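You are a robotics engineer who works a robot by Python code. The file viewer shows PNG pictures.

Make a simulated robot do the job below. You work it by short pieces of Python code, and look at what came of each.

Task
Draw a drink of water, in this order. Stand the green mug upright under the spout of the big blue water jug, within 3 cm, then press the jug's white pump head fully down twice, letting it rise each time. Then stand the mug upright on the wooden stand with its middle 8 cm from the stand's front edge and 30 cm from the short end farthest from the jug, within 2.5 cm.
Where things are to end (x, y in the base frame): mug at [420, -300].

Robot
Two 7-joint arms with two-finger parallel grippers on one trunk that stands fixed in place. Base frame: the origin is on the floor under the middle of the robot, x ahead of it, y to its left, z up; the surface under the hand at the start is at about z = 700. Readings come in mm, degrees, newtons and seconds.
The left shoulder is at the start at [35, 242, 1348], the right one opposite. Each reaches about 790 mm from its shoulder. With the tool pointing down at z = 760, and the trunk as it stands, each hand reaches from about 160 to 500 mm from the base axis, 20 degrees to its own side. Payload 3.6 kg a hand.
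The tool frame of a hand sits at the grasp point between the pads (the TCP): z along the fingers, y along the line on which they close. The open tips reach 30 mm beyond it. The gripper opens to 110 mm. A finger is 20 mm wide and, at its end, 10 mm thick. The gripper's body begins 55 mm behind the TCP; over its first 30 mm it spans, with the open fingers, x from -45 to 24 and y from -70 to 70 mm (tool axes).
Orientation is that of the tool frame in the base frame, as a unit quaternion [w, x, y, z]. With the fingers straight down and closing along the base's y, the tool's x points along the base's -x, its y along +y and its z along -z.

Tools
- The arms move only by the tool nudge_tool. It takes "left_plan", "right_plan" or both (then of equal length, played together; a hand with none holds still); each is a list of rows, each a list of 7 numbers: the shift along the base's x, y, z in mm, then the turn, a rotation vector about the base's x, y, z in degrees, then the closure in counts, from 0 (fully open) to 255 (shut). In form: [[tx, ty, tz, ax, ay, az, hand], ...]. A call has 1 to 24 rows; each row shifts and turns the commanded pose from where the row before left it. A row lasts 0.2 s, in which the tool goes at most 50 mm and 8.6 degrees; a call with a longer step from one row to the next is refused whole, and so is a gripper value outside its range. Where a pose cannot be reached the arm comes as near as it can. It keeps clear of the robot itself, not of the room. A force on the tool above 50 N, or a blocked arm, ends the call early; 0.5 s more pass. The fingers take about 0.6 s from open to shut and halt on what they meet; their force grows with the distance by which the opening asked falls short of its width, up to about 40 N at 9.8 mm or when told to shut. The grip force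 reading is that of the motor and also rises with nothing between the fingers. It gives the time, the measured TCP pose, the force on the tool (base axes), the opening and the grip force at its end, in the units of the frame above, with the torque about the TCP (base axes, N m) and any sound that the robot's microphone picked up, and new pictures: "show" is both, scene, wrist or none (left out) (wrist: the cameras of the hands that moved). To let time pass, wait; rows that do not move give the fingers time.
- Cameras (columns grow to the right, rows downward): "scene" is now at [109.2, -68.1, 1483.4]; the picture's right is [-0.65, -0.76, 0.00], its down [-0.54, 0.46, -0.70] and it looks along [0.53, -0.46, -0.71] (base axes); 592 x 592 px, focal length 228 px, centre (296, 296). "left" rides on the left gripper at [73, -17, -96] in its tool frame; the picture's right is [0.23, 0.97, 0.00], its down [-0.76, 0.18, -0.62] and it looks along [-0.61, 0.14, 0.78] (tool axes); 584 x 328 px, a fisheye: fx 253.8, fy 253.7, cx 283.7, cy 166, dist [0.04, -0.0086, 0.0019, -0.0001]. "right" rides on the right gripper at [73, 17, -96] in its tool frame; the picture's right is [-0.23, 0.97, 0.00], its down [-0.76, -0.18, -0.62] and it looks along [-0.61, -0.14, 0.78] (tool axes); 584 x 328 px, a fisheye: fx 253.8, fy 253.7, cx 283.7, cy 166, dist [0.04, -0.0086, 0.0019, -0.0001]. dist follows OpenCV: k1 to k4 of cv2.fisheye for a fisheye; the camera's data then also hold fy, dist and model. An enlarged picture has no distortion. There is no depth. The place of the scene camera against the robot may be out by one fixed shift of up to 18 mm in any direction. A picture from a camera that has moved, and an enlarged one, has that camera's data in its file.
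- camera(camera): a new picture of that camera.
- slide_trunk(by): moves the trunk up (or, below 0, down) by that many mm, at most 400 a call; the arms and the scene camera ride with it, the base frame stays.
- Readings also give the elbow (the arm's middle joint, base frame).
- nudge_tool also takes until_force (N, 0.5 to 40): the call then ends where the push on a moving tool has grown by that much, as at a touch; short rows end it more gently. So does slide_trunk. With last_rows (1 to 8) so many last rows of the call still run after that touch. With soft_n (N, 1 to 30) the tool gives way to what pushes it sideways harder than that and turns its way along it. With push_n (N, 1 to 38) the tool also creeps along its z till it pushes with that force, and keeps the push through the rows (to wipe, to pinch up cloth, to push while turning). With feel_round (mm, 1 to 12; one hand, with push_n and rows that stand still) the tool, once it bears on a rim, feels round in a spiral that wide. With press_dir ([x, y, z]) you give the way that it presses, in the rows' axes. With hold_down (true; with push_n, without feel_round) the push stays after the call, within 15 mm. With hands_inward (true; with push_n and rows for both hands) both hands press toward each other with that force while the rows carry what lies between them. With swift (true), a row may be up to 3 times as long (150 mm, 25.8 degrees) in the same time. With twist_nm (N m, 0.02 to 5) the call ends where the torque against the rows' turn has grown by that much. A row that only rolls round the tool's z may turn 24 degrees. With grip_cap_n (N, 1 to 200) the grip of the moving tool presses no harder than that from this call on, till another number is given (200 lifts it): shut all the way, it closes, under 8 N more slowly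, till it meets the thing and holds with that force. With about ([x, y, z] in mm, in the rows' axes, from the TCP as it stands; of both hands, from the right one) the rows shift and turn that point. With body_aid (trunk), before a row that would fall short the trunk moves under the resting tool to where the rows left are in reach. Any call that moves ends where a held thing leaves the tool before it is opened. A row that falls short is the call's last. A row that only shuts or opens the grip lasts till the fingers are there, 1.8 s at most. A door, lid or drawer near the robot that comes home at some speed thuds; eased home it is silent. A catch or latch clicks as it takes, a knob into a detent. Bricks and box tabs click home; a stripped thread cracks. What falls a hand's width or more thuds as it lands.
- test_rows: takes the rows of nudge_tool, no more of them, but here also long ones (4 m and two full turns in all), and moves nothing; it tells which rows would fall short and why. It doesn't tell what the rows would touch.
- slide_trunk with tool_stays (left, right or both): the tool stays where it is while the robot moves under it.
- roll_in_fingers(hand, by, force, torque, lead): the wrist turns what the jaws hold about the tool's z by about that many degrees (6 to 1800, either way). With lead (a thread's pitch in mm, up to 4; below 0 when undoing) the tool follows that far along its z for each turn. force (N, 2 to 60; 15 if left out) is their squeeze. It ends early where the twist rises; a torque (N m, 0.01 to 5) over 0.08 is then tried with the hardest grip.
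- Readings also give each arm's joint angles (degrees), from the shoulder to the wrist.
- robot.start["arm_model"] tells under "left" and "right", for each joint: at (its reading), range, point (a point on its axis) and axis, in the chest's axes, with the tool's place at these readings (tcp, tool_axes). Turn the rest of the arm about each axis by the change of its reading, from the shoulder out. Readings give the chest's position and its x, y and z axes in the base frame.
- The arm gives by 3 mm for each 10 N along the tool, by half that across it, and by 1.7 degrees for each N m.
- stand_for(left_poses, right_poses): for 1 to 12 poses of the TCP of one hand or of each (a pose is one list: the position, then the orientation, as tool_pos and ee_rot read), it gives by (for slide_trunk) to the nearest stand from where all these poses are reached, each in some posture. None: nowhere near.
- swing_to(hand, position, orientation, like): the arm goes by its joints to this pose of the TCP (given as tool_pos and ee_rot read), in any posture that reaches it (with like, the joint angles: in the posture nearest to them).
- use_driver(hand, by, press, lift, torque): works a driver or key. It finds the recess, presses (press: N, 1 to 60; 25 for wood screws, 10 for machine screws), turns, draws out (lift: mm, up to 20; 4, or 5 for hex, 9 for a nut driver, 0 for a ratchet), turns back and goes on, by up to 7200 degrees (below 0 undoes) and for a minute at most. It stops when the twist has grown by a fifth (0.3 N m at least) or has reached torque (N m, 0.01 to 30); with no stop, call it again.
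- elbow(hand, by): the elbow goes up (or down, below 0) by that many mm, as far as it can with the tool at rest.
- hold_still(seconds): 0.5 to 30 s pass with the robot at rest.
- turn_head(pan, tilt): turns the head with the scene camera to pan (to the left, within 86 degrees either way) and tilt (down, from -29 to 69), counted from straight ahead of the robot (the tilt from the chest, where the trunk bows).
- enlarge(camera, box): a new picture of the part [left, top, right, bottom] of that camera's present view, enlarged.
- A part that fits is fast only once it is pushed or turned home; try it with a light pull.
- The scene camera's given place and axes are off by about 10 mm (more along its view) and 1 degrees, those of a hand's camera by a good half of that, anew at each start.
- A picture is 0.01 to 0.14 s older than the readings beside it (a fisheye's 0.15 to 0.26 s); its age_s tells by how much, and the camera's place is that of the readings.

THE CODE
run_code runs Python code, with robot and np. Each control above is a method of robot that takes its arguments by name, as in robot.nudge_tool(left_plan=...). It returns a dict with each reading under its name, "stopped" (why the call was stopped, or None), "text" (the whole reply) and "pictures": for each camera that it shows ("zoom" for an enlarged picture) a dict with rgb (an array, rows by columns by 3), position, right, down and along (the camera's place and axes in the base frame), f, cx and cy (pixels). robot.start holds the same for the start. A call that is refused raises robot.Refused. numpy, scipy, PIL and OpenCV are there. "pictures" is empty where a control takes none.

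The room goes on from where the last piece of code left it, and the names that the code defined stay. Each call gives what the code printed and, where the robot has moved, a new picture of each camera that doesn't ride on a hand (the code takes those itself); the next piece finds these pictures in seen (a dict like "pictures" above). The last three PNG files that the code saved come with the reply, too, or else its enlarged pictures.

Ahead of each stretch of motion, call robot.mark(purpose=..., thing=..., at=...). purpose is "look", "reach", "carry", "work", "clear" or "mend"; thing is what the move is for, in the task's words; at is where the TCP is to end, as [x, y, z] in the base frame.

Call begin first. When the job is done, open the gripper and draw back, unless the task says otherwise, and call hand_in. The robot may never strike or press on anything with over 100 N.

Request:
begin()

```text
The code runs in /workdir/runs/start0.
clock: 0.0
left_tool_pos: [411.8, -19.2, 1482.8]
left_ee_rot: [-0.001, -0.001, 1.0, -0.001]
left_contact_force: [-0.1, 0.4, 0.1]
left_torque: [0.0, 0.01, -0.03]
left_grip_width: 110.2
left_grasp_force: 0.1
left_joint angles: [139.9, -2.6, -103.8, 54.1, -92.3, 134.5, -172.2]
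left_elbow: [250.7, 197.8, 1573.4]
right_tool_pos: [343.7, -451.7, 1574.1]
right_ee_rot: [0.0, -0.001, 1.0, 0.0]
right_contact_force: [-0.4, 0.4, -0.1]
right_torque: [0.01, 0.01, 0.01]
right_grip_width: 110.1
right_grasp_force: 0.0
right_joint angles: [149.0, -4.5, 96.6, 55.7, -35.3, 163.9, 44.6]
right_elbow: [206.3, -244.3, 1607.9]
trunk travel left (down, up): [-462.0, 301.0]
chest position: [16.4, -0.3, 1349.6]
chest axes: [[0.9991, -0.0002, -0.0418], [0.0002, 1.0, 0.0001], [0.0418, -0.0001, 0.9991]]
head pan, tilt: [-40.5, 45.3]
at 0 s; pictures: scene
```

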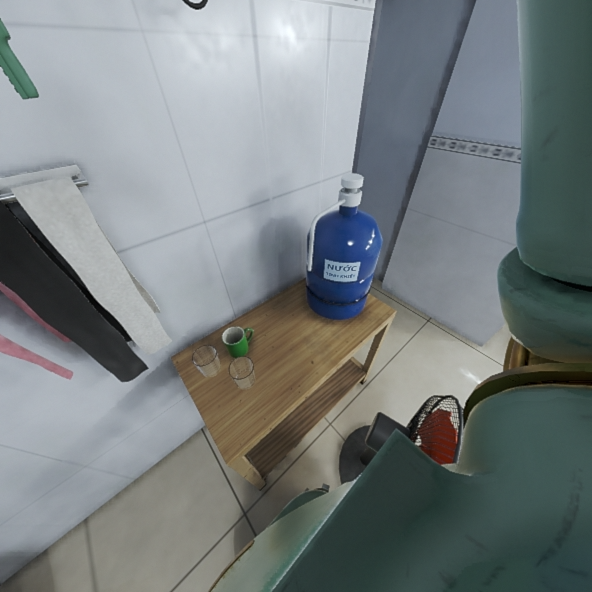

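```python
import json
print({k:(v if k not in('pictures','text') else None) for k,v in robot.start.items()})
p=robot.start['pictures']
for k in p: print(k,{a:b for a,b in p[k].items() if a!='rgb'})
from PIL import Image
z1=robot.enlarge(camera='scene',box=[180,300,280,400])
z2=robot.enlarge(camera='scene',box=[270,160,430,330])
z3=robot.enlarge(camera='scene',box=[150,250,410,510])
for z in (z1,z2,z3): print({a:b for a,b in z['pictures']['zoom'].items() if a!='rgb'}, z['pictures']['zoom']['rgb'].shape)
```

```text
{'stopped': None, 'text': None, 'clock': 0.0, 'left_tool_pos': [411.8, -19.2, 1482.8], 'left_ee_rot': [-0.001, -0.001, 1.0, -0.001], 'left_contact_force': [-0.1, 0.4, 0.1], 'left_torque': [0.0, 0.01, -0.03], 'left_grip_width': 110.2, 'left_grasp_force': 0.1, 'left_joint angles': [139.9, -2.6, -103.8, 54.1, -92.3, 134.5, -172.2], 'left_elbow': [250.7, 197.8, 1573.4], 'right_tool_pos': [343.7, -451.7, 1574.1], 'right_ee_rot': [0.0, -0.001, 1.0, 0.0], 'right_contact_force': [-0.4, 0.4, -0.1], 'right_torque': [0.01, 0.01, 0.01], 'right_grip_width': 110.1, 'right_grasp_force': 0.0, 'right_joint angles': [149.0, -4.5, 96.6, 55.7, -35.3, 163.9, 44.6], 'right_elbow': [206.3, -244.3, 1607.9], 'trunk travel left (down, up)': [-462.0, 301.0], 'chest position': [16.4, -0.3, 1349.6], 'chest axes': [[0.9991, -0.0002, -0.0418], [0.0002, 1.0, 0.0001], [0.0418, -0.0001, 0.9991]], 'head pan, tilt': [-40.5, 45.3], 'pictures': None, 'arm_model': {'left': {'at': [139.91, -2.57, -103.79, 54.07, -92.34, 134.5, -172.2], 'range': [[-66.0, 170.0], [-23.0, 147.0], [-147.0, 147.0], [2.0, 144.0], [-164.0, 164.0], [-164.0, 164.0], [-172.0, 172.0]], 'point': [[19.5, 173.9, 0.2], [19.5, 241.9, 0.2], [79.6, 237.7, 71.8], [224.6, 199.6, 233.3], [283.4, 140.3, 281.9], [381.8, -18.7, 340.2], [384.1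, -18.7, 285.2]], 'axis': [[0.0, -1.0, 0.0001], [-0.7653, 0.0001, 0.6437], [-0.6431, 0.0448, -0.7645], [0.7501, 0.2381, -0.617], [-0.5023, 0.8119, -0.2974], [0.0945, 0.8589, 0.5034], [-0.0413, 0.0012, 0.9992]], 'slides': [False, False, False, False, False, False, False], 'tcp': [389.6, -18.9, 150.3], 'tool_axes': [[-0.9991, -0.0027, -0.0413], [-0.0026, 1.0, -0.0014], [0.0413, -0.0012, -0.9992]]}, 'right': {'at': [149.04, -4.54, 96.63, 55.71, -35.27, 163.86, 44.57], 'range': [[-66.0, 170.0], [-23.0, 147.0], [-147.0, 147.0], [2.0, 144.0], [-164.0, 164.0], [-164.0, 164.0], [-172.0, 172.0]], 'point': [[19.5, -173.5, 0.3], [19.5, -241.5, 0.3], [67.4, -234.1, 80.3], [183.4, -245.7, 267.3], [230.7, -298.8, 332.8], [309.8, -450.2, 428.5], [312.1, -450.3, 373.5]], 'axis': [[0.0, -1.0, 0.0001], [0.8578, -0.0001, -0.514], [0.5124, 0.0793, 0.8551], [0.8473, 0.115, -0.5185], [0.4039, -0.7734, 0.4886], [0.6286, -0.6173, -0.4731], [0.043, -0.0008, -0.9991]], 'slides': [False, False, False, False, False, False, False], 'tcp': [317.9, -450.4, 238.6], 'tool_axes': [[-0.9991, 0.0, -0.043], [0.0001, 1.0, -0.0008], [0.043, -0.0008, -0.9991]]}}}
scene {'position': array([ 109.2,  -68.1, 1483.4]), 'right': array([-6.499e-01, -7.600e-01,  2.000e-04]), 'down': array([-0.5408,  0.4624, -0.7027]), 'along': array([ 0.534 , -0.4568, -0.7115]), 'f': 227.5, 'cx': 296.0, 'cy': 296.0, 'age_s': 0.047}
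right {'position': array([ 270.8, -432.6, 1669.1]), 'right': array([ 0.2269,  0.9739, -0.0013]), 'down': array([ 0.7611, -0.1765,  0.6242]), 'along': array([ 0.6077, -0.1426, -0.7813]), 'f': 253.8, 'cx': 283.7, 'cy': 166.0, 'fy': 253.7, 'dist': array([ 0.04  , -0.0086,  0.0019, -0.0001]), 'model': 'fisheye', 'age_s': 0.256}
left {'position': array([ 338.5,  -36.1, 1578.6]), 'right': array([-0.2305,  0.9731, -0.0025]), 'down': array([0.7615, 0.182 , 0.6221]), 'along': array([ 0.6058,  0.1416, -0.783 ]), 'f': 253.8, 'cx': 283.7, 'cy': 166.0, 'fy': 253.7, 'dist': array([ 0.04  , -0.0086,  0.0019, -0.0001]), 'model': 'fisheye', 'age_s': 0.185}
{'position': array([ 109.2,  -68.1, 1483.4]), 'right': array([-6.499e-01, -7.600e-01,  2.000e-04]), 'down': array([-0.5408,  0.4624, -0.7027]), 'along': array([ 0.534 , -0.4568, -0.7115]), 'f': 1347.0, 'cx': 686.7, 'cy': -23.7, 'age_s': 0.047} (592, 592, 3)
{'position': array([ 109.2,  -68.1, 1483.4]), 'right': array([-6.499e-01, -7.600e-01,  2.000e-04]), 'down': array([-0.5408,  0.4624, -0.7027]), 'along': array([ 0.534 , -0.4568, -0.7115]), 'f': 792.3, 'cx': 108.0, 'cy': 473.6, 'age_s': 0.047} (592, 592, 3)
{'position': array([ 109.2,  -68.1, 1483.4]), 'right': array([-6.499e-01, -7.600e-01,  2.000e-04]), 'down': array([-0.5408,  0.4624, -0.7027]), 'along': array([ 0.534 , -0.4568, -0.7115]), 'f': 518.1, 'cx': 332.4, 'cy': 104.7, 'age_s': 0.047} (592, 592, 3)
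at 0 s; pictures: 002_zoom.png, 003_zoom.png, 004_zoom.png
```

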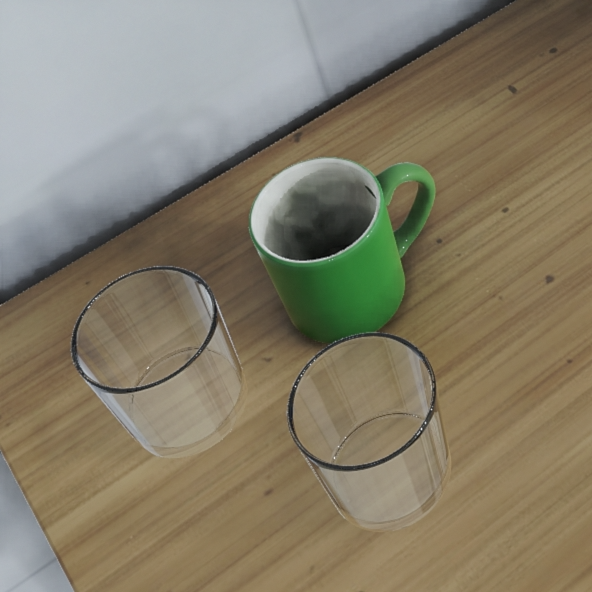

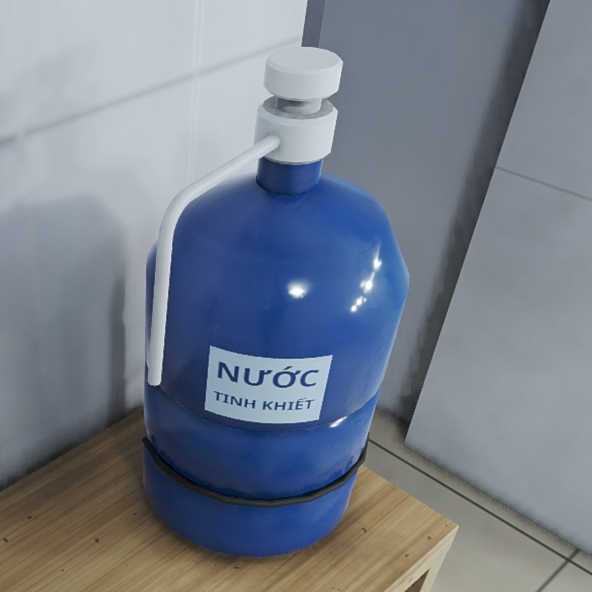

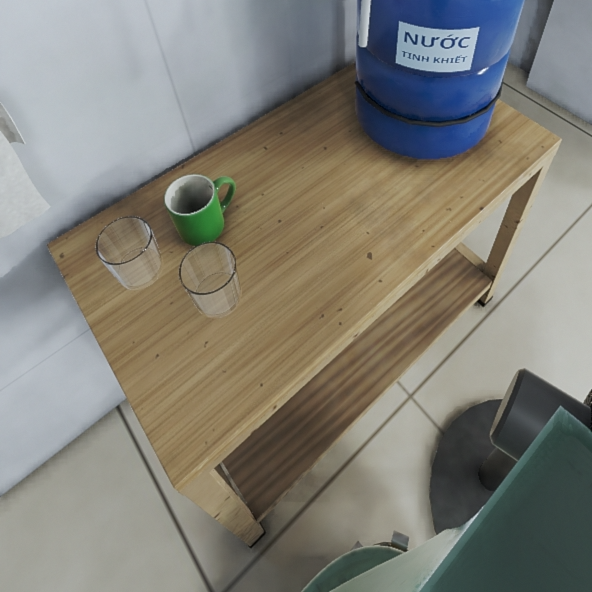

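```python
import cv2
S0=robot.start['pictures']['scene'];L0=robot.start['pictures']['left'];R0=robot.start['pictures']['right']
Z1,Z2,Z3=[z['pictures']['zoom'] for z in (z1,z2,z3)]
def ray(c,u,v):
    if c.get('model')=='fisheye':
        K=np.array([[c['f'],0,c['cx']],[0,c['fy'],c['cy']],[0,0,1.]])
        x,y=cv2.fisheye.undistortPoints(np.array([[[u,v]]],float),K,np.array(c['dist'],float))[0,0]
    else:
        x=(u-c['cx'])/c['f'];y=(v-c['cy'])/c.get('fy',c['f'])
    d=np.array(c['right'])*x+np.array(c['down'])*y+np.array(c['along'])
    return np.array(c['position'],float),d/np.linalg.norm(d)
def onz(c,u,v,z):
    o,d=ray(c,u,v);return o+d*(z-o[2])/d[2]
def proj(c,P):
    P=np.array(P,float)-c['position'];x=P@c['right'];y=P@c['down'];z=P@c['along']
    if c.get('model')=='fisheye':
        r=np.hypot(x,y);t=np.arctan2(r,z);k=c['dist'];td=t*(1+k[0]*t**2+k[1]*t**4+k[2]*t**6+k[3]*t**8)
        return np.stack([c['cx']+c['f']*td*x/r,c['cy']+c['fy']*td*y/r],-1)
    return np.stack([c['cx']+c['f']*x/z,c['cy']+c.get('fy',c['f'])*y/z],-1)
def tri(*obs):
    A=np.zeros((3,3));b=np.zeros(3);rs=[ray(*o) for o in obs]
    for o,d in rs:
        M=np.eye(3)-np.outer(d,d);A+=M;b+=M@o
    P=np.linalg.solve(A,b)
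    return P,[np.linalg.norm(np.cross(P-o,d)) for o,d in rs]
np.set_printoptions(precision=1,suppress=True)
for n,(u,v) in dict(backleft=(47,243),frontleft=(175,486),frontright=(561,139)).items(): print(n,onz(Z3,u,v,700))
Image.fromarray(L0['rgb']).resize((1168,656),Image.LANCZOS).save('l.png');Image.fromarray(R0['rgb']).resize((1168,656),Image.LANCZOS).save('r.png')
```

```text
backleft [760.6   6.2 700. ]
frontleft [321.8   4.8 700. ]
frontright [ 327.7 -855.2  700. ]
at 0 s; pictures: l.png, r.png
```

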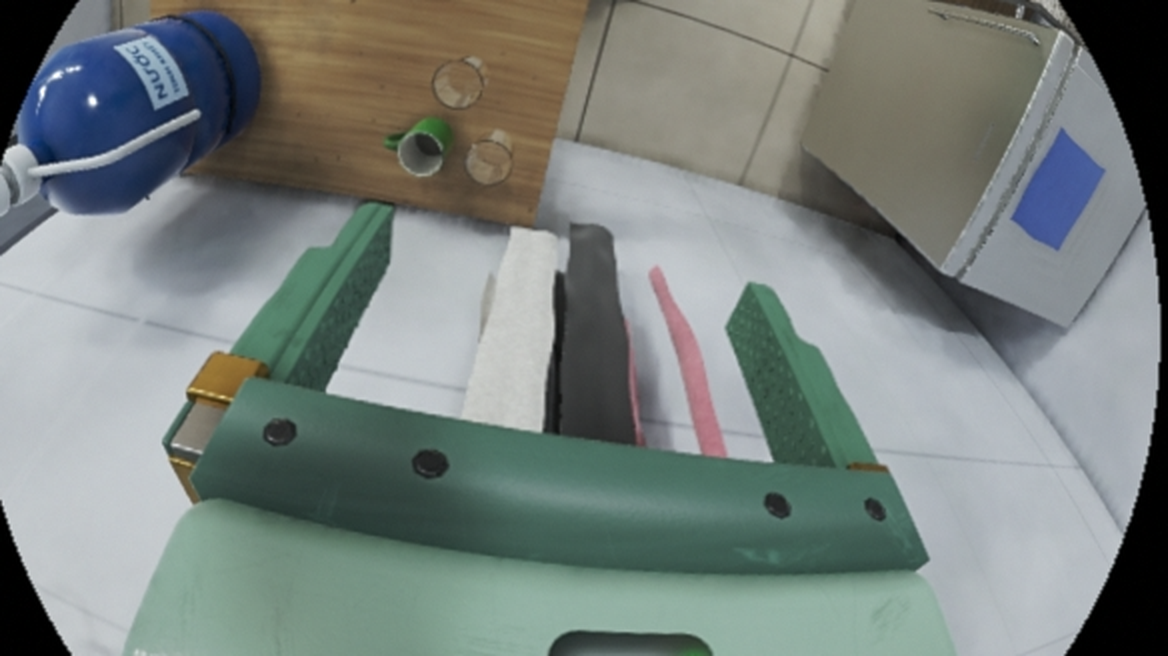

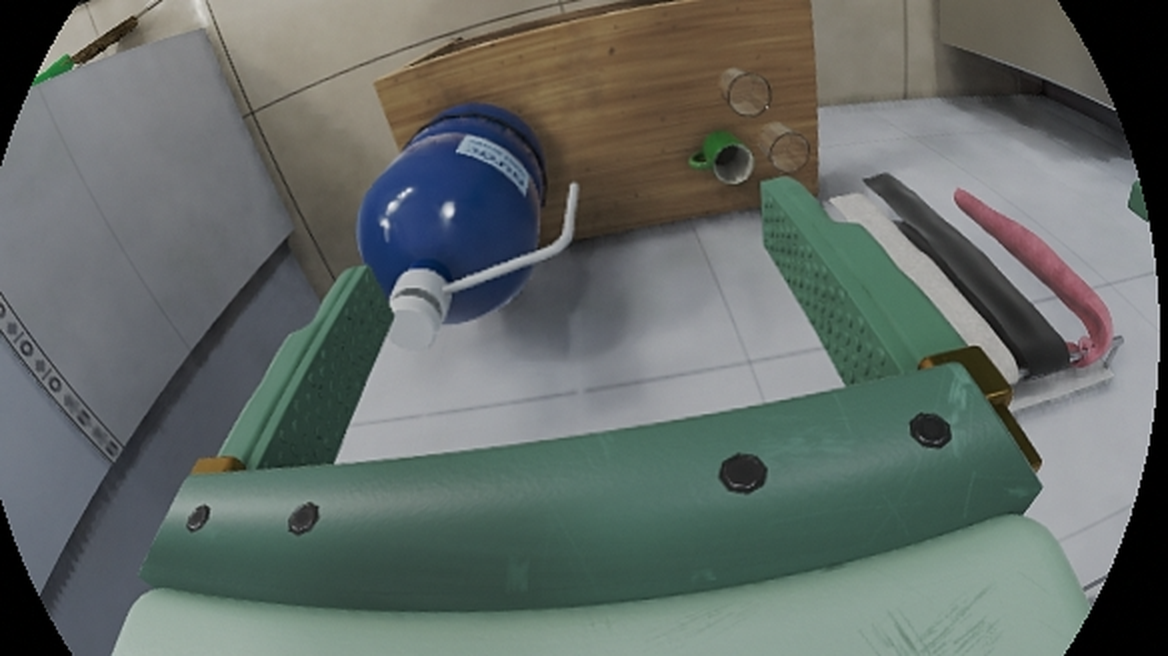

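```python
def en(cam,box):
    return robot.enlarge(camera=cam,box=box)['pictures']['zoom']
LZ1=en('left',[185,20,275,110])
RZ1=en('right',[335,20,425,110])
RZ2=en('right',[180,60,310,190])
```

```text
at 0 s; pictures: 005_zoom.png, 006_zoom.png, 007_zoom.png
```

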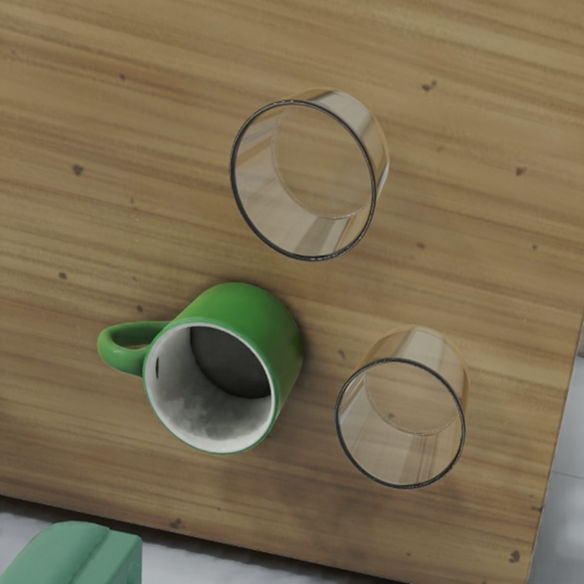

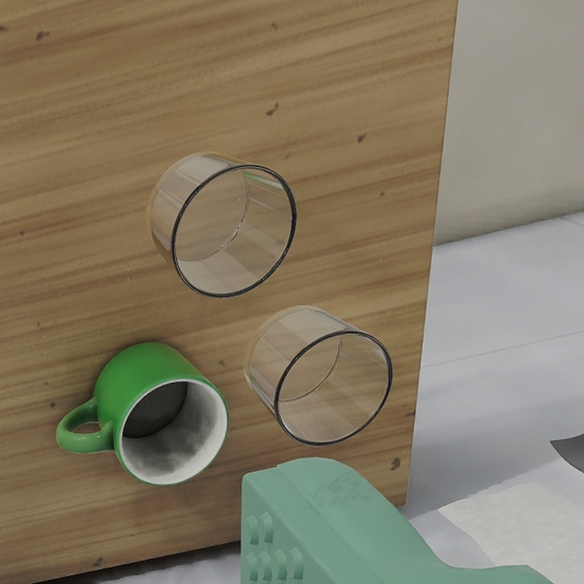

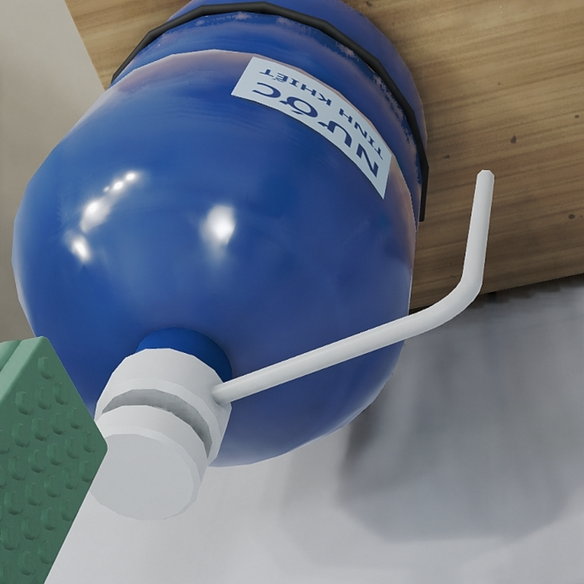

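```python
LZ2=en('left',[0,10,120,130])
SZ4=en('scene',[325,165,380,220])
SZ5=en('scene',[280,235,340,295])
```

```text
at 0 s; pictures: 008_zoom.png, 009_zoom.png, 010_zoom.png
```

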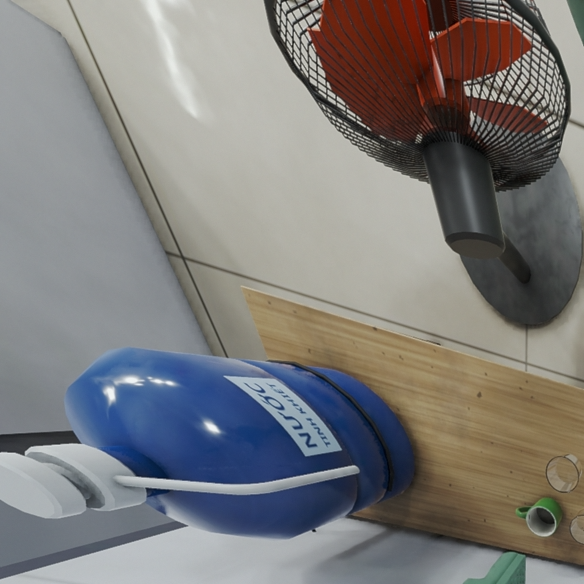

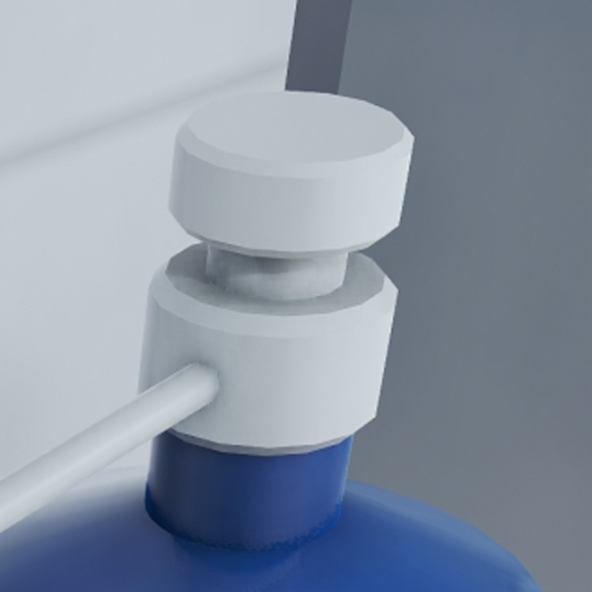

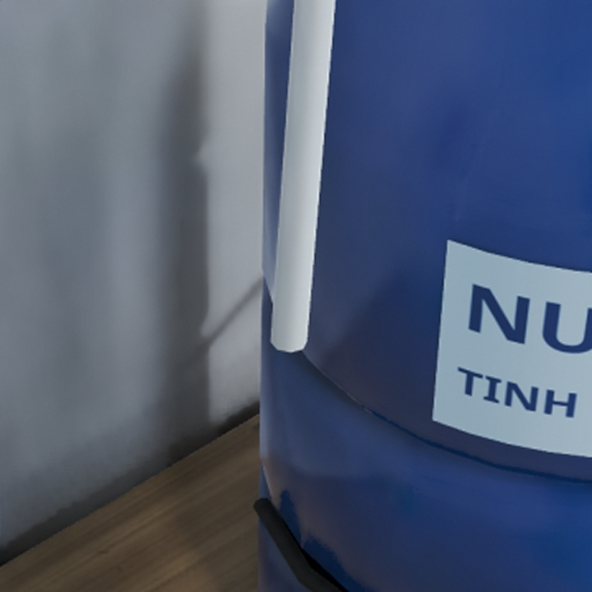

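```python
pts=dict(
 mugrim=[(Z1,316,210),(LZ1,211,386),(RZ1,173,431)],
 glassA=[(Z1,362,401),(LZ1,303,180),(RZ1,234,230)],
 glassB=[(Z1,144,329),(LZ1,400,423),(RZ1,333,388)],
 spout=[(SZ5,289,346),(RZ2,486,175),(LZ2,357,469)],
 pump=[(SZ4,296,127),(RZ2,142,476)],
 spoutroot=[(SZ4,205,381),(RZ2,220,393),(LZ2,118,480)],
 frontright=[(Z3,561,139),(LZ2,241,287),(R0,374/2,83/2)],
 backleft=[(Z3,47,243),(RZ1,405,504),(L0,534/2,225/2)],
 knot=[(LZ1,429,86),(RZ1,272,110)],
 knot2=[(LZ1,520,171),(RZ1,362,138)],
 knot3=[(LZ1,516,557),(RZ1,395,463)],
 handle=[(Z1,435,190),(LZ1,98,345),(RZ1,56,437)],
)
for k,o in pts.items():
    P,r=tri(*o);print(k,P,np.round(r,1))
    if len(o)==3:
        for i,j in((0,1),(0,2),(1,2)): print('     ',tri(o[i],o[j])[0])
```

```text
mugrim [ 635.8 -207.8  787.3] [7.8 7.1 5.1]
      [ 658.2 -219.   745.1]
      [ 633.  -205.8  786. ]
      [ 632.3 -207.5  806.3]
glassA [ 511.8 -164.5  778.8] [8.6 9.2 5.6]
      [ 531.1 -174.8  727.6]
      [ 507.3 -162.1  778.9]
      [ 510.8 -165.3  800.3]
glassB [633.7 -92.9 779.7] [8.5 9.4 5.4]
      [657.1 -97.9 734.9]
      [632.6 -88.8 774.4]
      [627.8 -97.  805.9]
spout [ 540.  -487.1  998.4] [6.5 2.5 5.9]
      [ 532.8 -485.5 1006.9]
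      [ 550.8 -502.2  981.6]
      [ 543.2 -485.6  994.3]
pump [ 556.6 -674.5 1248.9] [0.5 0.5]
spoutroot [ 560.4 -647.2 1178.5] [7.6 2.3 7.5]
      [ 551.2 -642.1 1189. ]
      [ 565.  -653.7 1175.3]
      [ 566.6 -651.9 1167.2]
frontright [ 340.5 -837.2  701.7] [19.1 11.7  7.7]
      [ 348.  -907.5  631.6]
      [ 332.4 -826.1  724.3]
      [ 348.3 -834.6  694.3]
backleft [779.2   6.4 691. ] [8.7 7.6 6.8]
      [783.9  12.1 681.4]
      [801.3   6.4 652.1]
      [768.1  -0.9 721.9]
knot [ 464.9 -113.8  710.6] [4.8 4.8]
knot2 [494.9 -54.5 716.3] [4.6 4.6]
knot3 [735.  -11.6 721.7] [3.1 3.1]
handle [ 640.3 -286.4  738.3] [12.9 12.   7.5]
      [ 681.2 -313.8  658.3]
      [ 634.2 -283.5  737.8]
      [ 636.  -283.5  766.6]
at 0 s; pictures: none, as the robot has not moved
```

```python
RZ3=en('right',[170,0,300,70])
RZ4=en('right',[300,0,430,60])
LZ3=en('left',[150,0,310,50])
```

```text
at 0 s; pictures: 011_zoom.png, 012_zoom.png, 013_zoom.png
```

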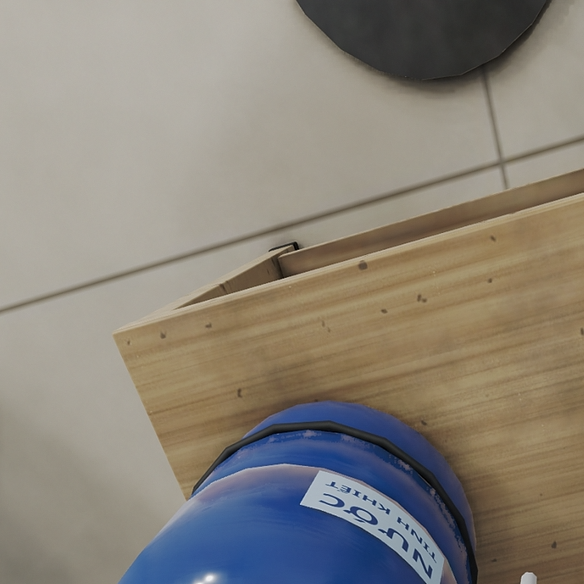

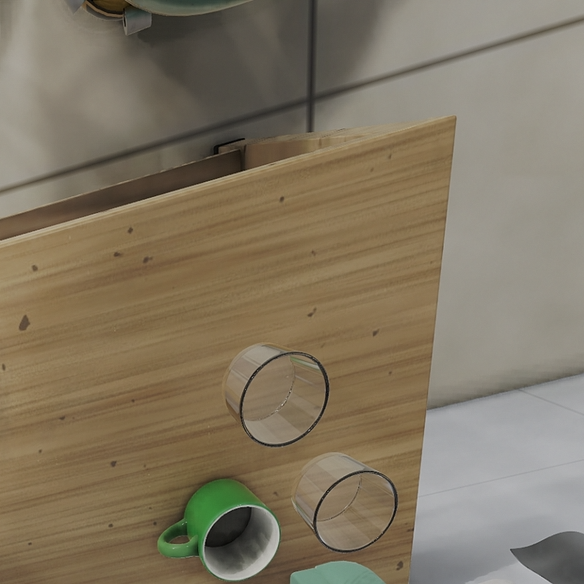

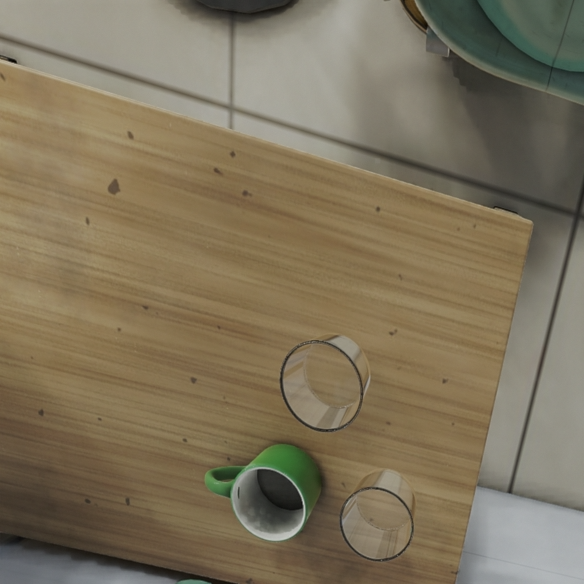

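```python
SZ6=en('scene',[330,370,480,500])
SZ7=en('scene',[165,345,295,475])
SZ8=en('scene',[280,280,400,400])
```

```text
at 0 s; pictures: 014_zoom.png, 015_zoom.png, 016_zoom.png
```

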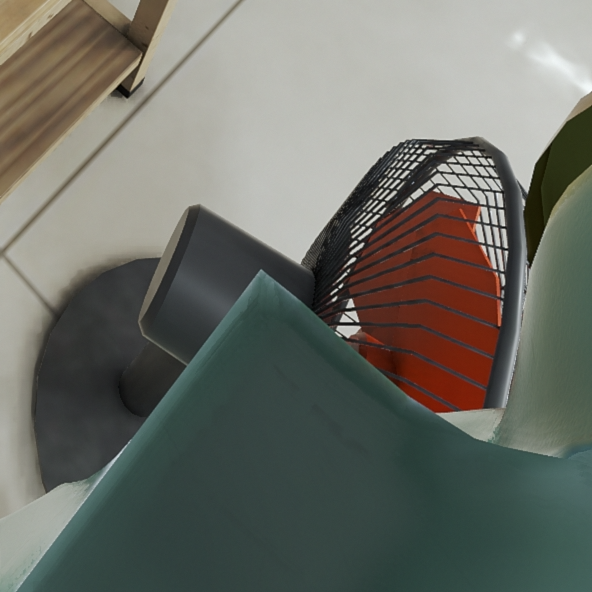

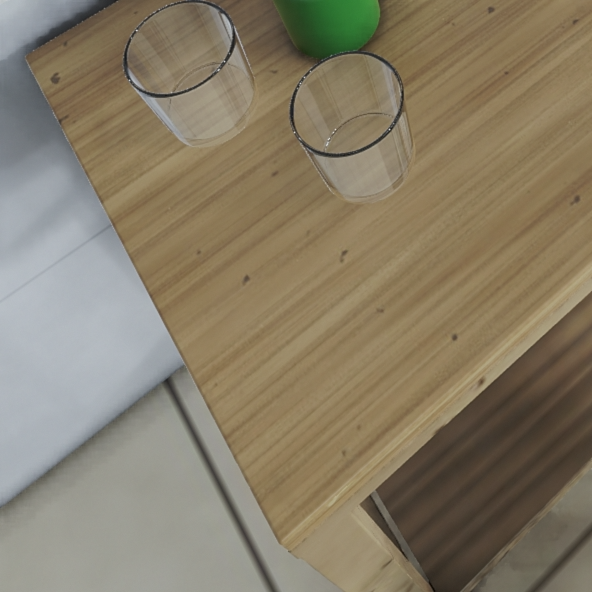

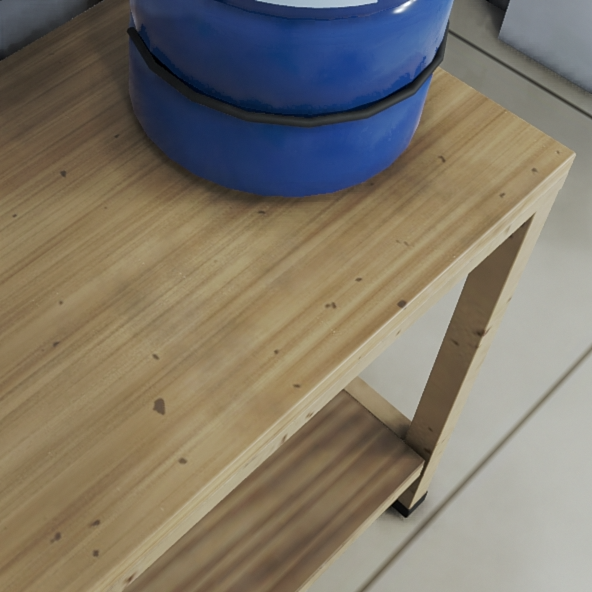

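```python
from scipy.optimize import least_squares
from scipy.spatial.transform import Rotation as Rot
for c in (S0,Z1,Z2,Z3,SZ4,SZ5,SZ6,SZ7,SZ8): c['cam']='S'
for c in (L0,LZ1,LZ2,LZ3): c['cam']='L'
for c in (R0,RZ1,RZ2,RZ3,RZ4): c['cam']='R'
tab=dict(
 big=[(SZ8,159,406),(LZ3,114,186),(RZ4,24,323)],
 k1=[(SZ8,183,461),(LZ3,130,135),(RZ4,35,268)],
 k2=[(SZ8,96,553),(LZ3,232.5,154),(RZ4,130,231)],
 k3=[(SZ8,56,537),(LZ3,246,193),(RZ4,147,260),(SZ7,576,199)],
 k4=[(SZ7,454.5,337),(LZ3,378,209),(RZ4,281.5,199.5)],
 k5=[(SZ7,344,256),(LZ1,429,86),(RZ1,272,110)],
 k6=[(SZ7,247,279),(LZ1,520,171),(RZ1,362,138)],
 k7=[(SZ7,55,78),(LZ1,516,557),(RZ1,395,463)],
 k8=[(SZ8,402,303),(RZ3,363,265)],
 k9=[(SZ8,442,159),(RZ3,239,393)],
 k10=[(SZ8,332,305),(RZ3,421,298)],
 k11=[(Z1,549,279),(LZ1,78,170),(RZ4,114,464)],
 fl=[(SZ7,287,546),(LZ3,533,223),(RZ4,456,117)],
 fr=[(SZ8,574,153),(RZ3,113,333)],
 bl=[(SZ7,26,56),(RZ1,405,504)],
)
oth={k:pts[k] for k in ('mugrim','glassA','glassB','spout','pump','spoutroot')}
oth['floorx']=[(RZ3,501,162),(SZ6,3,251)]
allp={**tab,**oth};names=list(allp)
def corr(c,x):
    d=dict(c);Rm=Rot.from_rotvec(np.radians(x[3:6])).as_matrix()
    d['position']=np.array(c['position'])+x[:3]
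    for k in('right','down','along'): d[k]=Rm@np.array(c[k])
    return d
def res(x,usetask=True):
    cx=dict(S=x[0:6],L=x[6:12],R=x[12:18]);zt=x[18];P=x[19:].reshape(-1,3);r=[]
    for n,p in zip(names,P):
        for c,u,v in allp[n]:
            o,d=ray(corr(c,cx[c['cam']]),u,v);e=(p-o)/np.linalg.norm(p-o)
            r+=list(np.cross(e,d)/(0.001 if n in tab else 0.003))
        if n in tab:r.append((p[2]-zt)/0.5)
        if n=='floorx':r.append(p[2]/2)
        if usetask and n=='fl': r+=[(p[0]-340)/3,p[1]/3]
    r+=list(x[0:3]/12)+list(x[3:6]/0.7)+list(x[6:9]/4)+list(x[9:12]/0.4)+list(x[12:15]/4)+list(x[15:18]/0.4)+[(zt-700)/4]
    return np.array(r)
x0=np.concatenate([np.zeros(18),[700]]+[tri(*allp[n])[0] for n in names])
for ut in (False,True):
    s=least_squares(res,x0,args=(ut,));print('cost',s.cost,np.round(s.x[:19],2).tolist())
    W=dict(zip(names,s.x[19:].reshape(-1,3)))
    for n in names:
        if n[0]!='k':print(n,W[n])
CX=dict(S=s.x[0:6],L=s.x[6:12],R=s.x[12:18])
def C(c): return corr(c,CX[c['cam']])
```

```text
cost 16.833610022076652 [13.81, -11.33, -16.61, 0.68, -0.72, -0.5, -5.18, -0.33, 4.43, -0.06, 0.35, 0.14, 3.65, 1.59, -1.47, -0.37, 0.32, -0.27, 698.94]
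big [ 405.9 -388.2  698.9]
fl [339.6  -0.4 698.8]
fr [ 339.1 -837.8  698.9]
bl [777.2  -1.1 698.9]
mugrim [ 631.2 -211.5  796.3]
glassA [ 508.2 -168.3  791.9]
glassB [628.2 -98.9 791.7]
spout [ 538.4 -488.3  997.8]
pump [ 567.7 -686.7 1230.7]
spoutroot [ 561.1 -651.5 1172.1]
floorx [ 314.2 -478.3   -0. ]
cost 16.83881321843397 [13.94, -11.14, -16.59, 0.68, -0.73, -0.5, -5.09, -0.22, 4.51, -0.05, 0.34, 0.13, 3.74, 1.68, -1.49, -0.36, 0.32, -0.27, 698.87]
big [ 406.1 -388.   698.9]
fl [339.9  -0.1 698.7]
fr [ 339.3 -837.5  698.8]
bl [777.6  -0.8 698.9]
mugrim [ 631.5 -211.3  796.2]
glassA [ 508.5 -168.1  791.8]
glassB [628.5 -98.7 791.6]
spout [ 538.6 -488.1  997.7]
pump [ 567.9 -686.6 1230.7]
spoutroot [ 561.2 -651.4 1172.1]
floorx [ 314.5 -478.    -0. ]
at 0 s; pictures: none, as the robot has not moved
```

```python
def circ(P):
    P=np.array(P)[:,:2];A=np.c_[2*P,np.ones(len(P))];s=np.linalg.lstsq(A,(P**2).sum(1),rcond=None)[0];return s[:2],np.sqrt(s[2]+s[:2]@s[:2])
print('mug rim',circ([onz(C(LZ1),u,v,796) for u,v in[(143,375),(200,319),(279,400),(222,454),(165,428),(255,343)]]))
print('mug rim',circ([onz(C(Z1),u,v,796) for u,v in[(249,222),(325,156),(384,198),(303,265)]]))
print('mug base',circ([onz(C(LZ1),u,v,703) for u,v in[(200,294),(235,282),(280,300),(304,345)]]))
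print('handle',tri((C(Z1),412,168),(C(LZ1),118,357),(C(RZ1),78,444)))
print('handle out',tri((C(Z1),435,190),(C(LZ1),98,345),(C(RZ1),56,437)))
print('glass',circ([onz(C(LZ1),u,v,792) for u,v in[(230,170),(290,100),(377,190),(318,261)]]))
print('jug base',circ([onz(C(SZ8),u,v,702) for u,v in[(135,115),(165,158),(230,190),(300,197),(360,184),(405,150)]]+[onz(C(RZ3),u,v,702) for u,v in[(325,401),(400,425),(460,480)]]))
print('fan motor rear',tri((C(SZ6),165,268),(C(LZ2),474,247)))
from PIL import ImageDraw
def ring(c,r,z,n=60):
    a=np.linspace(0,2*np.pi,n);return np.c_[c[0]+r*np.cos(a),c[1]+r*np.sin(a),np.full(n,z)]
def over(c,curves,fn,sc=1):
    im=Image.fromarray(c['rgb']).convert('RGB');im=im.resize((im.width*sc,im.height*sc),Image.LANCZOS);d=ImageDraw.Draw(im)
    cc=C(c) if 'cam' in c else c
    for P in curves: d.line([tuple(q*sc) for q in proj(cc,P)],fill=(255,0,0))
    if fn: im.save(fn)
    return im
jc=(568,-687)
cv=[ring(jc,135,700),ring(jc,135,900),ring(jc,135,1050),ring(jc,33,1231),ring(jc,33,1200),ring((538.6,-488),41,700),np.array([[538.6,-488,700],[538.6,-488,1100]])]
over(Z2,cv,'a.png');over(RZ2,cv,'b.png');over(SZ4,cv,'c.png')
```

```text
mug rim (array([ 632.3, -210.7]), np.float64(39.859934003745146))
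mug rim (array([ 632.8, -212.3]), np.float64(39.75981588329756))
mug base (array([ 634.1, -211.5]), np.float64(38.876506062734485))
handle (array([ 635.3, -275. ,  773.7]), [np.float64(3.103208167476503), np.float64(3.330762278810159), np.float64(0.624602168855221)])
handle out (array([ 636.9, -288.7,  745.4]), [np.float64(3.663226791420027), np.float64(4.480152631988401), np.float64(2.1773203078269554)])
glass (array([ 509.8, -167.7]), np.float64(39.61643969798659))
jug base (array([ 573.7, -695.7]), np.float64(136.14106719075588))
fan motor rear (array([ 136.5, -477.6,  436.2]), [np.float64(4.921641123406812), np.float64(4.921641123406831)])
at 0 s; pictures: a.png, b.png, c.png
```

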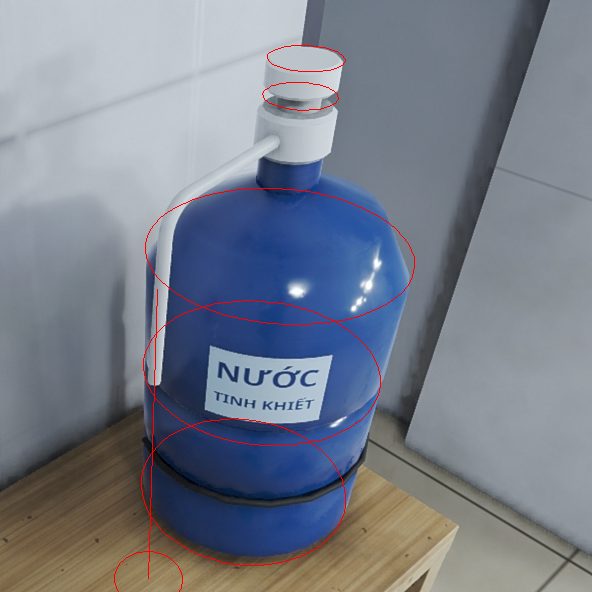

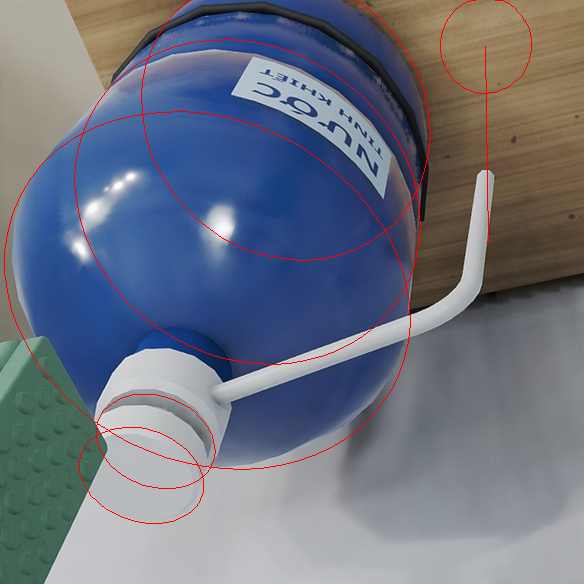

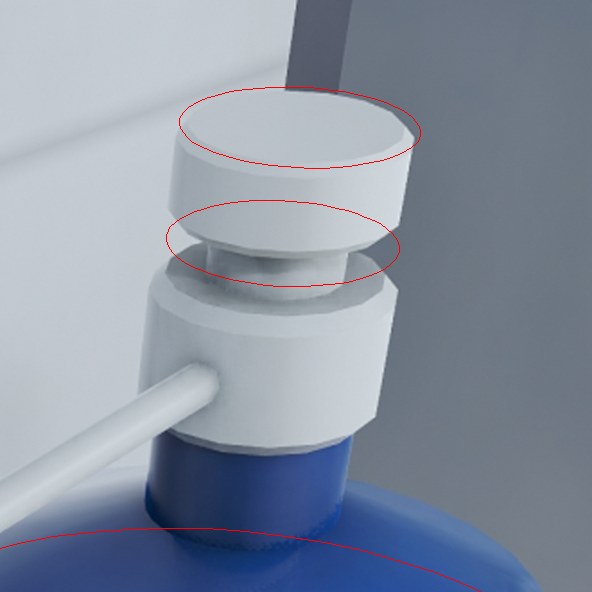

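```python
def ori(h,p,up=True):
    h=np.radians(h);p=np.radians(p)
    z=np.array([np.cos(h)*np.cos(p),np.sin(h)*np.cos(p),-np.sin(p)])
    x=np.array([np.cos(h)*np.sin(p),np.sin(h)*np.sin(p),np.cos(p)])*(1 if up else -1)
    return Rot.from_matrix(np.c_[x,np.cross(z,x),z])
def quat(R):
    q=R.as_quat();return [float(q[3]),float(q[0]),float(q[1]),float(q[2])]
def fromq(q): return Rot.from_quat([q[1],q[2],q[3],q[0]])
def pose(P,R): return [float(a) for a in P]+quat(R)
def gp(c,h,p,up=True,z=762,back=8):
    R=ori(h,p,up);return np.array([c[0],c[1],z])-back*R.as_matrix()[:,2],R
MUG=(632.5,-211.5);SP=(539,-489);FIN=(420,-300);PUMP=np.array([569,-688,1230.])
AM=robot.start['arm_model']['right']
def fk(q,cp,ca):
    Rm=np.eye(3);t=np.zeros(3);pts=[]
    for i in range(7):
        p=np.array(AM['point'][i]);a=np.array(AM['axis'][i]);a=a/np.linalg.norm(a)
        pts.append(Rm@p+t)
        Ri=Rot.from_rotvec(a*np.radians(q[i]-AM['at'][i])).as_matrix()
        t=t+Rm@(p-Ri@p);Rm=Rm@Ri
    A=np.array(ca).T
    return A@(Rm@np.array(AM['tcp'])+t)+cp,A@Rm@np.array(AM['tool_axes']).T,np.array(pts)@A.T+cp
cp0=np.array(robot.start['chest position']);ca0=robot.start['chest axes']
print(fk(AM['at'],cp0,ca0))
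np.set_printoptions(precision=2);print(fk([0,0,0,2,0,0,0],cp0,ca0));np.set_printoptions(precision=1)
for up in (True,False):
  for p in (25,35,45):
    ps=[pose(*gp(MUG,40,p,up)),pose(*gp(SP,-45,p,up)),pose(*gp(FIN,-10,p,up)),pose(PUMP+[-15,15,60],ori(-45,p,up)),pose(PUMP+[-15,15,0],ori(-45,p,up))]
    print(up,p,robot.stand_for(right_poses=ps)['text'])
```

```text
(array([ 343.9, -450.8, 1574.7]), array([[-1.,  0.,  0.],
       [ 0.,  1., -0.],
       [-0., -0., -1.]]), array([[  35.9, -173.8, 1349.1],
       [  35.8, -241.8, 1349.1],
       [  87. , -234.4, 1427. ],
       [ 210.8, -246.1, 1609. ],
       [ 260.7, -299.2, 1672.4],
       [ 343.7, -450.6, 1764.7],
       [ 343.7, -450.7, 1709.7]]))
(array([  19.83, -241.79,  558.35]), array([[-1.  ,  0.  , -0.01],
       [ 0.  ,  1.  , -0.  ],
       [ 0.01, -0.  , -1.  ]]), array([[  35.86, -173.8 , 1349.07],
       [  35.84, -241.8 , 1349.07],
       [  32.01, -241.82, 1255.62],
       [  52.18, -241.82, 1036.18],
       [  22.41, -241.83,  944.2 ],
       [  21.11, -241.8 ,  748.41],
       [  20.68, -241.79,  693.37]]))
True 25 by: -200.0
True 35 by: -200.0
True 45 by: None
False 25 by: -200.0
False 35 by: -200.0
False 45 by: None
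at 0 s; pictures: scene
```

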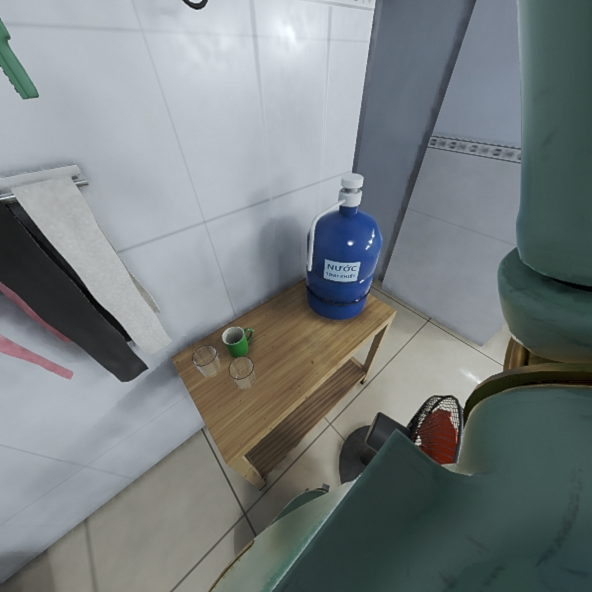

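```python
rng=np.array(AM['range'])
def swivel(pts):
    S,E,Wr=pts[1],pts[3],pts[5];n=(Wr-S)/np.linalg.norm(Wr-S)
    d=np.array([0,0,-1.]);d=d-n*(d@n);d/=np.linalg.norm(d);o=np.cross(d,n)
    e=E-S;return np.degrees(np.arctan2(e@o,e@d))
def ik(P,R,q0,cp,ca,sw):
    def f(q):
        p,M,pt=fk(q,cp,ca)
        return np.r_[p-P,5*np.degrees((Rot.from_matrix(M)*R.inv()).as_rotvec()),0.3*(swivel(pt)-sw)]
    s=least_squares(f,np.clip(q0,rng[:,0]+.1,rng[:,1]-.1),bounds=(rng[:,0],rng[:,1]),max_nfev=60);return s.x,s.cost
print('start swivel',swivel(fk(AM['at'],cp0,ca0)[2]))
cp1=cp0+[0,0,-220]
for up in (True,False):
  print('up',up)
  for n,(P,R) in dict(pre=gp(MUG,40,32,up,back=120),g=gp(MUG,40,32,up),mid=gp((600,-370),0,32,up),sp=gp(SP,-45,32,up),spb=gp(SP,-45,32,up,back=120),pump=(PUMP+[-15,15,30],ori(-45,32,up)),fin=gp(FIN,-10,32,up)).items():
    out=[]
    for q0 in ([40,20,0,70,-90,60,0],[40,20,0,70,90,60,0],[40,20,0,70,0,60,100],[40,20,0,70,0,60,-100],[40,20,0,70,90,-60,0],[40,20,0,70,-90,-60,0],[40,20,0,70,90,-60,120],[40,20,0,70,-90,60,-120]):
        q,c=ik(P,R,np.array(q0,float),cp1,ca0,25)
        if c<1 and not any(np.abs(q-o).max()<5 for o in out): out.append(q)
    print(n,[np.round(o).astype(int).tolist() for o in out], fk(out[0],cp1,ca0)[2][3] if out else None)
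```

```text
start swivel -123.93495472099269
up True
pre [[20, 24, 0, 90, -139, 74, -65], [20, 24, 0, 90, 82, -74, 157]] [ 148.5 -367.   864.9]
g [[33, 17, -14, 63, -131, 56, -68], [34, 17, -14, 63, 79, -56, 142]] [ 215.1 -328.   887. ]
mid [[18, 21, -2, 82, 35, -46, -170]] [ 143.3 -353.8  856.9]
sp [[16, 21, -1, 85, 138, 68, 35], [16, 21, -1, 85, -4, -68, -107]] [ 131.5 -354.1  852.7]
spb [[6, 21, -4, 113, 128, 93, 25], [6, 21, -4, 113, 4, -93, -100]] [  81.3 -350.8  838.9]
pump [[94, 48, -23, 53, 164, 100, -15], [94, 48, -24, 53, 46, -100, -134]] [ 251.  -467.2 1161.5]
fin [[-15, 19, -6, 122, 152, 58, 18], [-15, 19, -6, 122, 3, -58, -131]] [ -25.2 -339.1  837.6]
up False
pre [[20, 24, 0, 90, -139, 74, 115], [20, 24, 0, 90, 82, -74, -23]] [ 148.5 -367.   864.9]
g [[33, 17, -14, 63, -131, 56, 112], [34, 17, -14, 63, 79, -56, -38]] [ 215.2 -328.   887. ]
mid [[18, 21, -2, 82, 35, -46, 10]] [ 143.3 -353.8  856.9]
sp [[16, 21, -1, 85, -4, -68, 73], [16, 21, -1, 85, 138, 68, -145]] [ 131.6 -354.1  852.7]
spb [[6, 21, -4, 113, 4, -93, 80], [6, 21, -4, 113, 128, 93, -155]] [  81.4 -350.8  838.9]
pump [[94, 48, -24, 53, 46, -100, 46]] [ 250.6 -467.6 1162. ]
fin [[-15, 19, -6, 122, 3, -58, 49], [-15, 19, -6, 122, 152, 58, -162]] [ -25.1 -339.2  837.6]
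at 0 s; pictures: none, as the robot has not moved
```

```python
def onplane(c,u,v,p0,n):
    o,d=ray(c,u,v);return o+d*((p0-o)@n)/(d@n)
ha=np.radians(-87);hd=np.array([np.cos(ha),np.sin(ha),0]);hn=np.array([-hd[1],hd[0],0]);m0=np.array([*MUG,0])
for u,v in[(380,182),(395,172),(412,171),(425,182),(427,200),(418,222),(400,245)]:
    P=onplane(C(Z1),u,v,m0,hn);print(round((P-m0)@hd),round(P[2]),end=' | ')
print()
for u,v in[(112,437),(90,443),(70,440),(64,430),(75,417),(96,408)]:
    P=onplane(C(RZ1),u,v,m0,hn);print(round((P-m0)@hd),round(P[2]),end=' | ')
print()
def handle_pts(c,ang):
    a=np.linspace(-np.pi/2,np.pi/2,25);r=40+33*np.cos(a)**0.7;z=750+30*np.sin(a);t=np.radians(ang)
    return np.c_[c[0]+r*np.cos(t),c[1]+r*np.sin(t),z]
def cyl(c,r,z0,z1,n=8): return np.vstack([ring(c,r,z,90) for z in np.linspace(z0,z1,n)])
def boxd(Q,lo,hi):
    d=np.maximum(np.array(lo)-Q,Q-np.array(hi));return (np.linalg.norm(np.maximum(d,0),axis=1)+np.minimum(d.max(1),0)).min()
def clear(P,R,w,obj):
    Q=(obj-P)@R.as_matrix();h=w/2;Qa=Q.copy();Qa[:,1]=np.abs(Q[:,1])
    f=min(boxd(Qa,[-10,h,-55],[10,h+10,30]),boxd(Qa,[-12,h,-55],[12,h+15,0]))
    b=min(boxd(Q,[-45,-70,-85],[24,70,-55]),boxd(Q,[-48,-70,-140],[48,70,-85]))
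    cam=boxd(Q,[40,-12,-125],[100,46,-80])
    return np.array([f,b,cam])
GA=cyl((509,-168),40,700,792);GB=cyl((628.5,-99),40,700,792);MG=cyl(MUG,40,700,796);HP=np.nan_to_num(handle_pts(MUG,-87))
for p in (35,45,55,65):
  for h in (45,55,65,75,85):
    P,R=gp(MUG,h,p,False,z=762,back=8)
    Wr=P-190*R.as_matrix()[:,2]
    print(p,h,'handle',np.minimum(clear(P,R,80,HP),clear(P,R,104,HP))-6,'A',clear(P,R,104,GA),'B',clear(P,R,104,GB).min().round(),'mug',clear(P,R,104,MG)[1].round(),'reach',np.linalg.norm(Wr-[36,-242,1070]).round())
```

```text
43 782 | 55 782 | 66 772 | 73 754 | 71 736 | 61 721 | 44 711 | 
39 775 | 55 775 | 67 759 | 67 737 | 55 717 | 37 711 | 
35 45 handle [-8.2 15.5 57.5] A [11.1  8.1 41.7] B 17.0 mug 11.0 reach 526.0
35 55 handle [-1.2  9.2 46.3] A [19.1 19.3 60. ] B 27.0 mug 11.0 reach 549.0
35 65 handle [ 7.7  4.2 35.8] A [23.3 31.9 77.8] B 37.0 mug 11.0 reach 575.0
35 75 handle [17.3  1.  27.6] A [24.4 44.5 94.9] B 46.0 mug 11.0 reach 601.0
35 85 handle [26.9 -0.6 23.8] A [ 25.8  56.7 111.1] B 56.0 mug 11.0 reach 628.0
45 45 handle [-4.8 18.6 57.2] A [11.8  8.2 39.9] B 18.0 mug 11.0 reach 530.0
45 55 handle [ 3.2 13.5 47.6] A [19.1 19.8 57.5] B 28.0 mug 11.0 reach 549.0
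45 65 handle [11.7  9.9 38.7] A [23.3 31.7 74.8] B 38.0 mug 11.0 reach 571.0
45 75 handle [20.3  8.  32.2] A [24.1 42.8 91.5] B 47.0 mug 11.0 reach 594.0
45 85 handle [28.5  7.  29.3] A [ 25.6  53.1 107.3] B 57.0 mug 11.0 reach 618.0
55 45 handle [-0.  22.3 57.8] A [14.8 11.3 41.5] B 20.0 mug 12.0 reach 539.0
55 55 handle [ 7.7 18.7 49.9] A [19.1 21.2 56.8] B 29.0 mug 12.0 reach 555.0
55 65 handle [15.5 16.8 43. ] A [23.3 32.2 72.5] B 40.0 mug 12.0 reach 572.0
55 75 handle [23.  15.6 38.2] A [23.9 41.6 88. ] B 49.0 mug 12.0 reach 591.0
55 85 handle [29.9 15.2 36.3] A [ 26.   49.8 103. ] B 59.0 mug 12.0 reach 610.0
65 45 handle [ 4.5 26.7 59.6] A [18.4 19.1 46.5] B 23.0 mug 15.0 reach 553.0
65 55 handle [11.8 24.7 53.5] A [19.6 24.5 58.8] B 32.0 mug 15.0 reach 565.0
65 65 handle [18.6 23.8 48.6] A [23.3 33.4 71.8] B 42.0 mug 15.0 reach 577.0
65 75 handle [25.4 23.3 45.2] A [23.7 40.9 85.4] B 52.0 mug 15.0 reach 591.0
65 85 handle [32.1 23.2 44. ] A [25.3 46.6 98.9] B 61.0 mug 15.0 reach 605.0
at 0 s; pictures: none, as the robot has not moved
```

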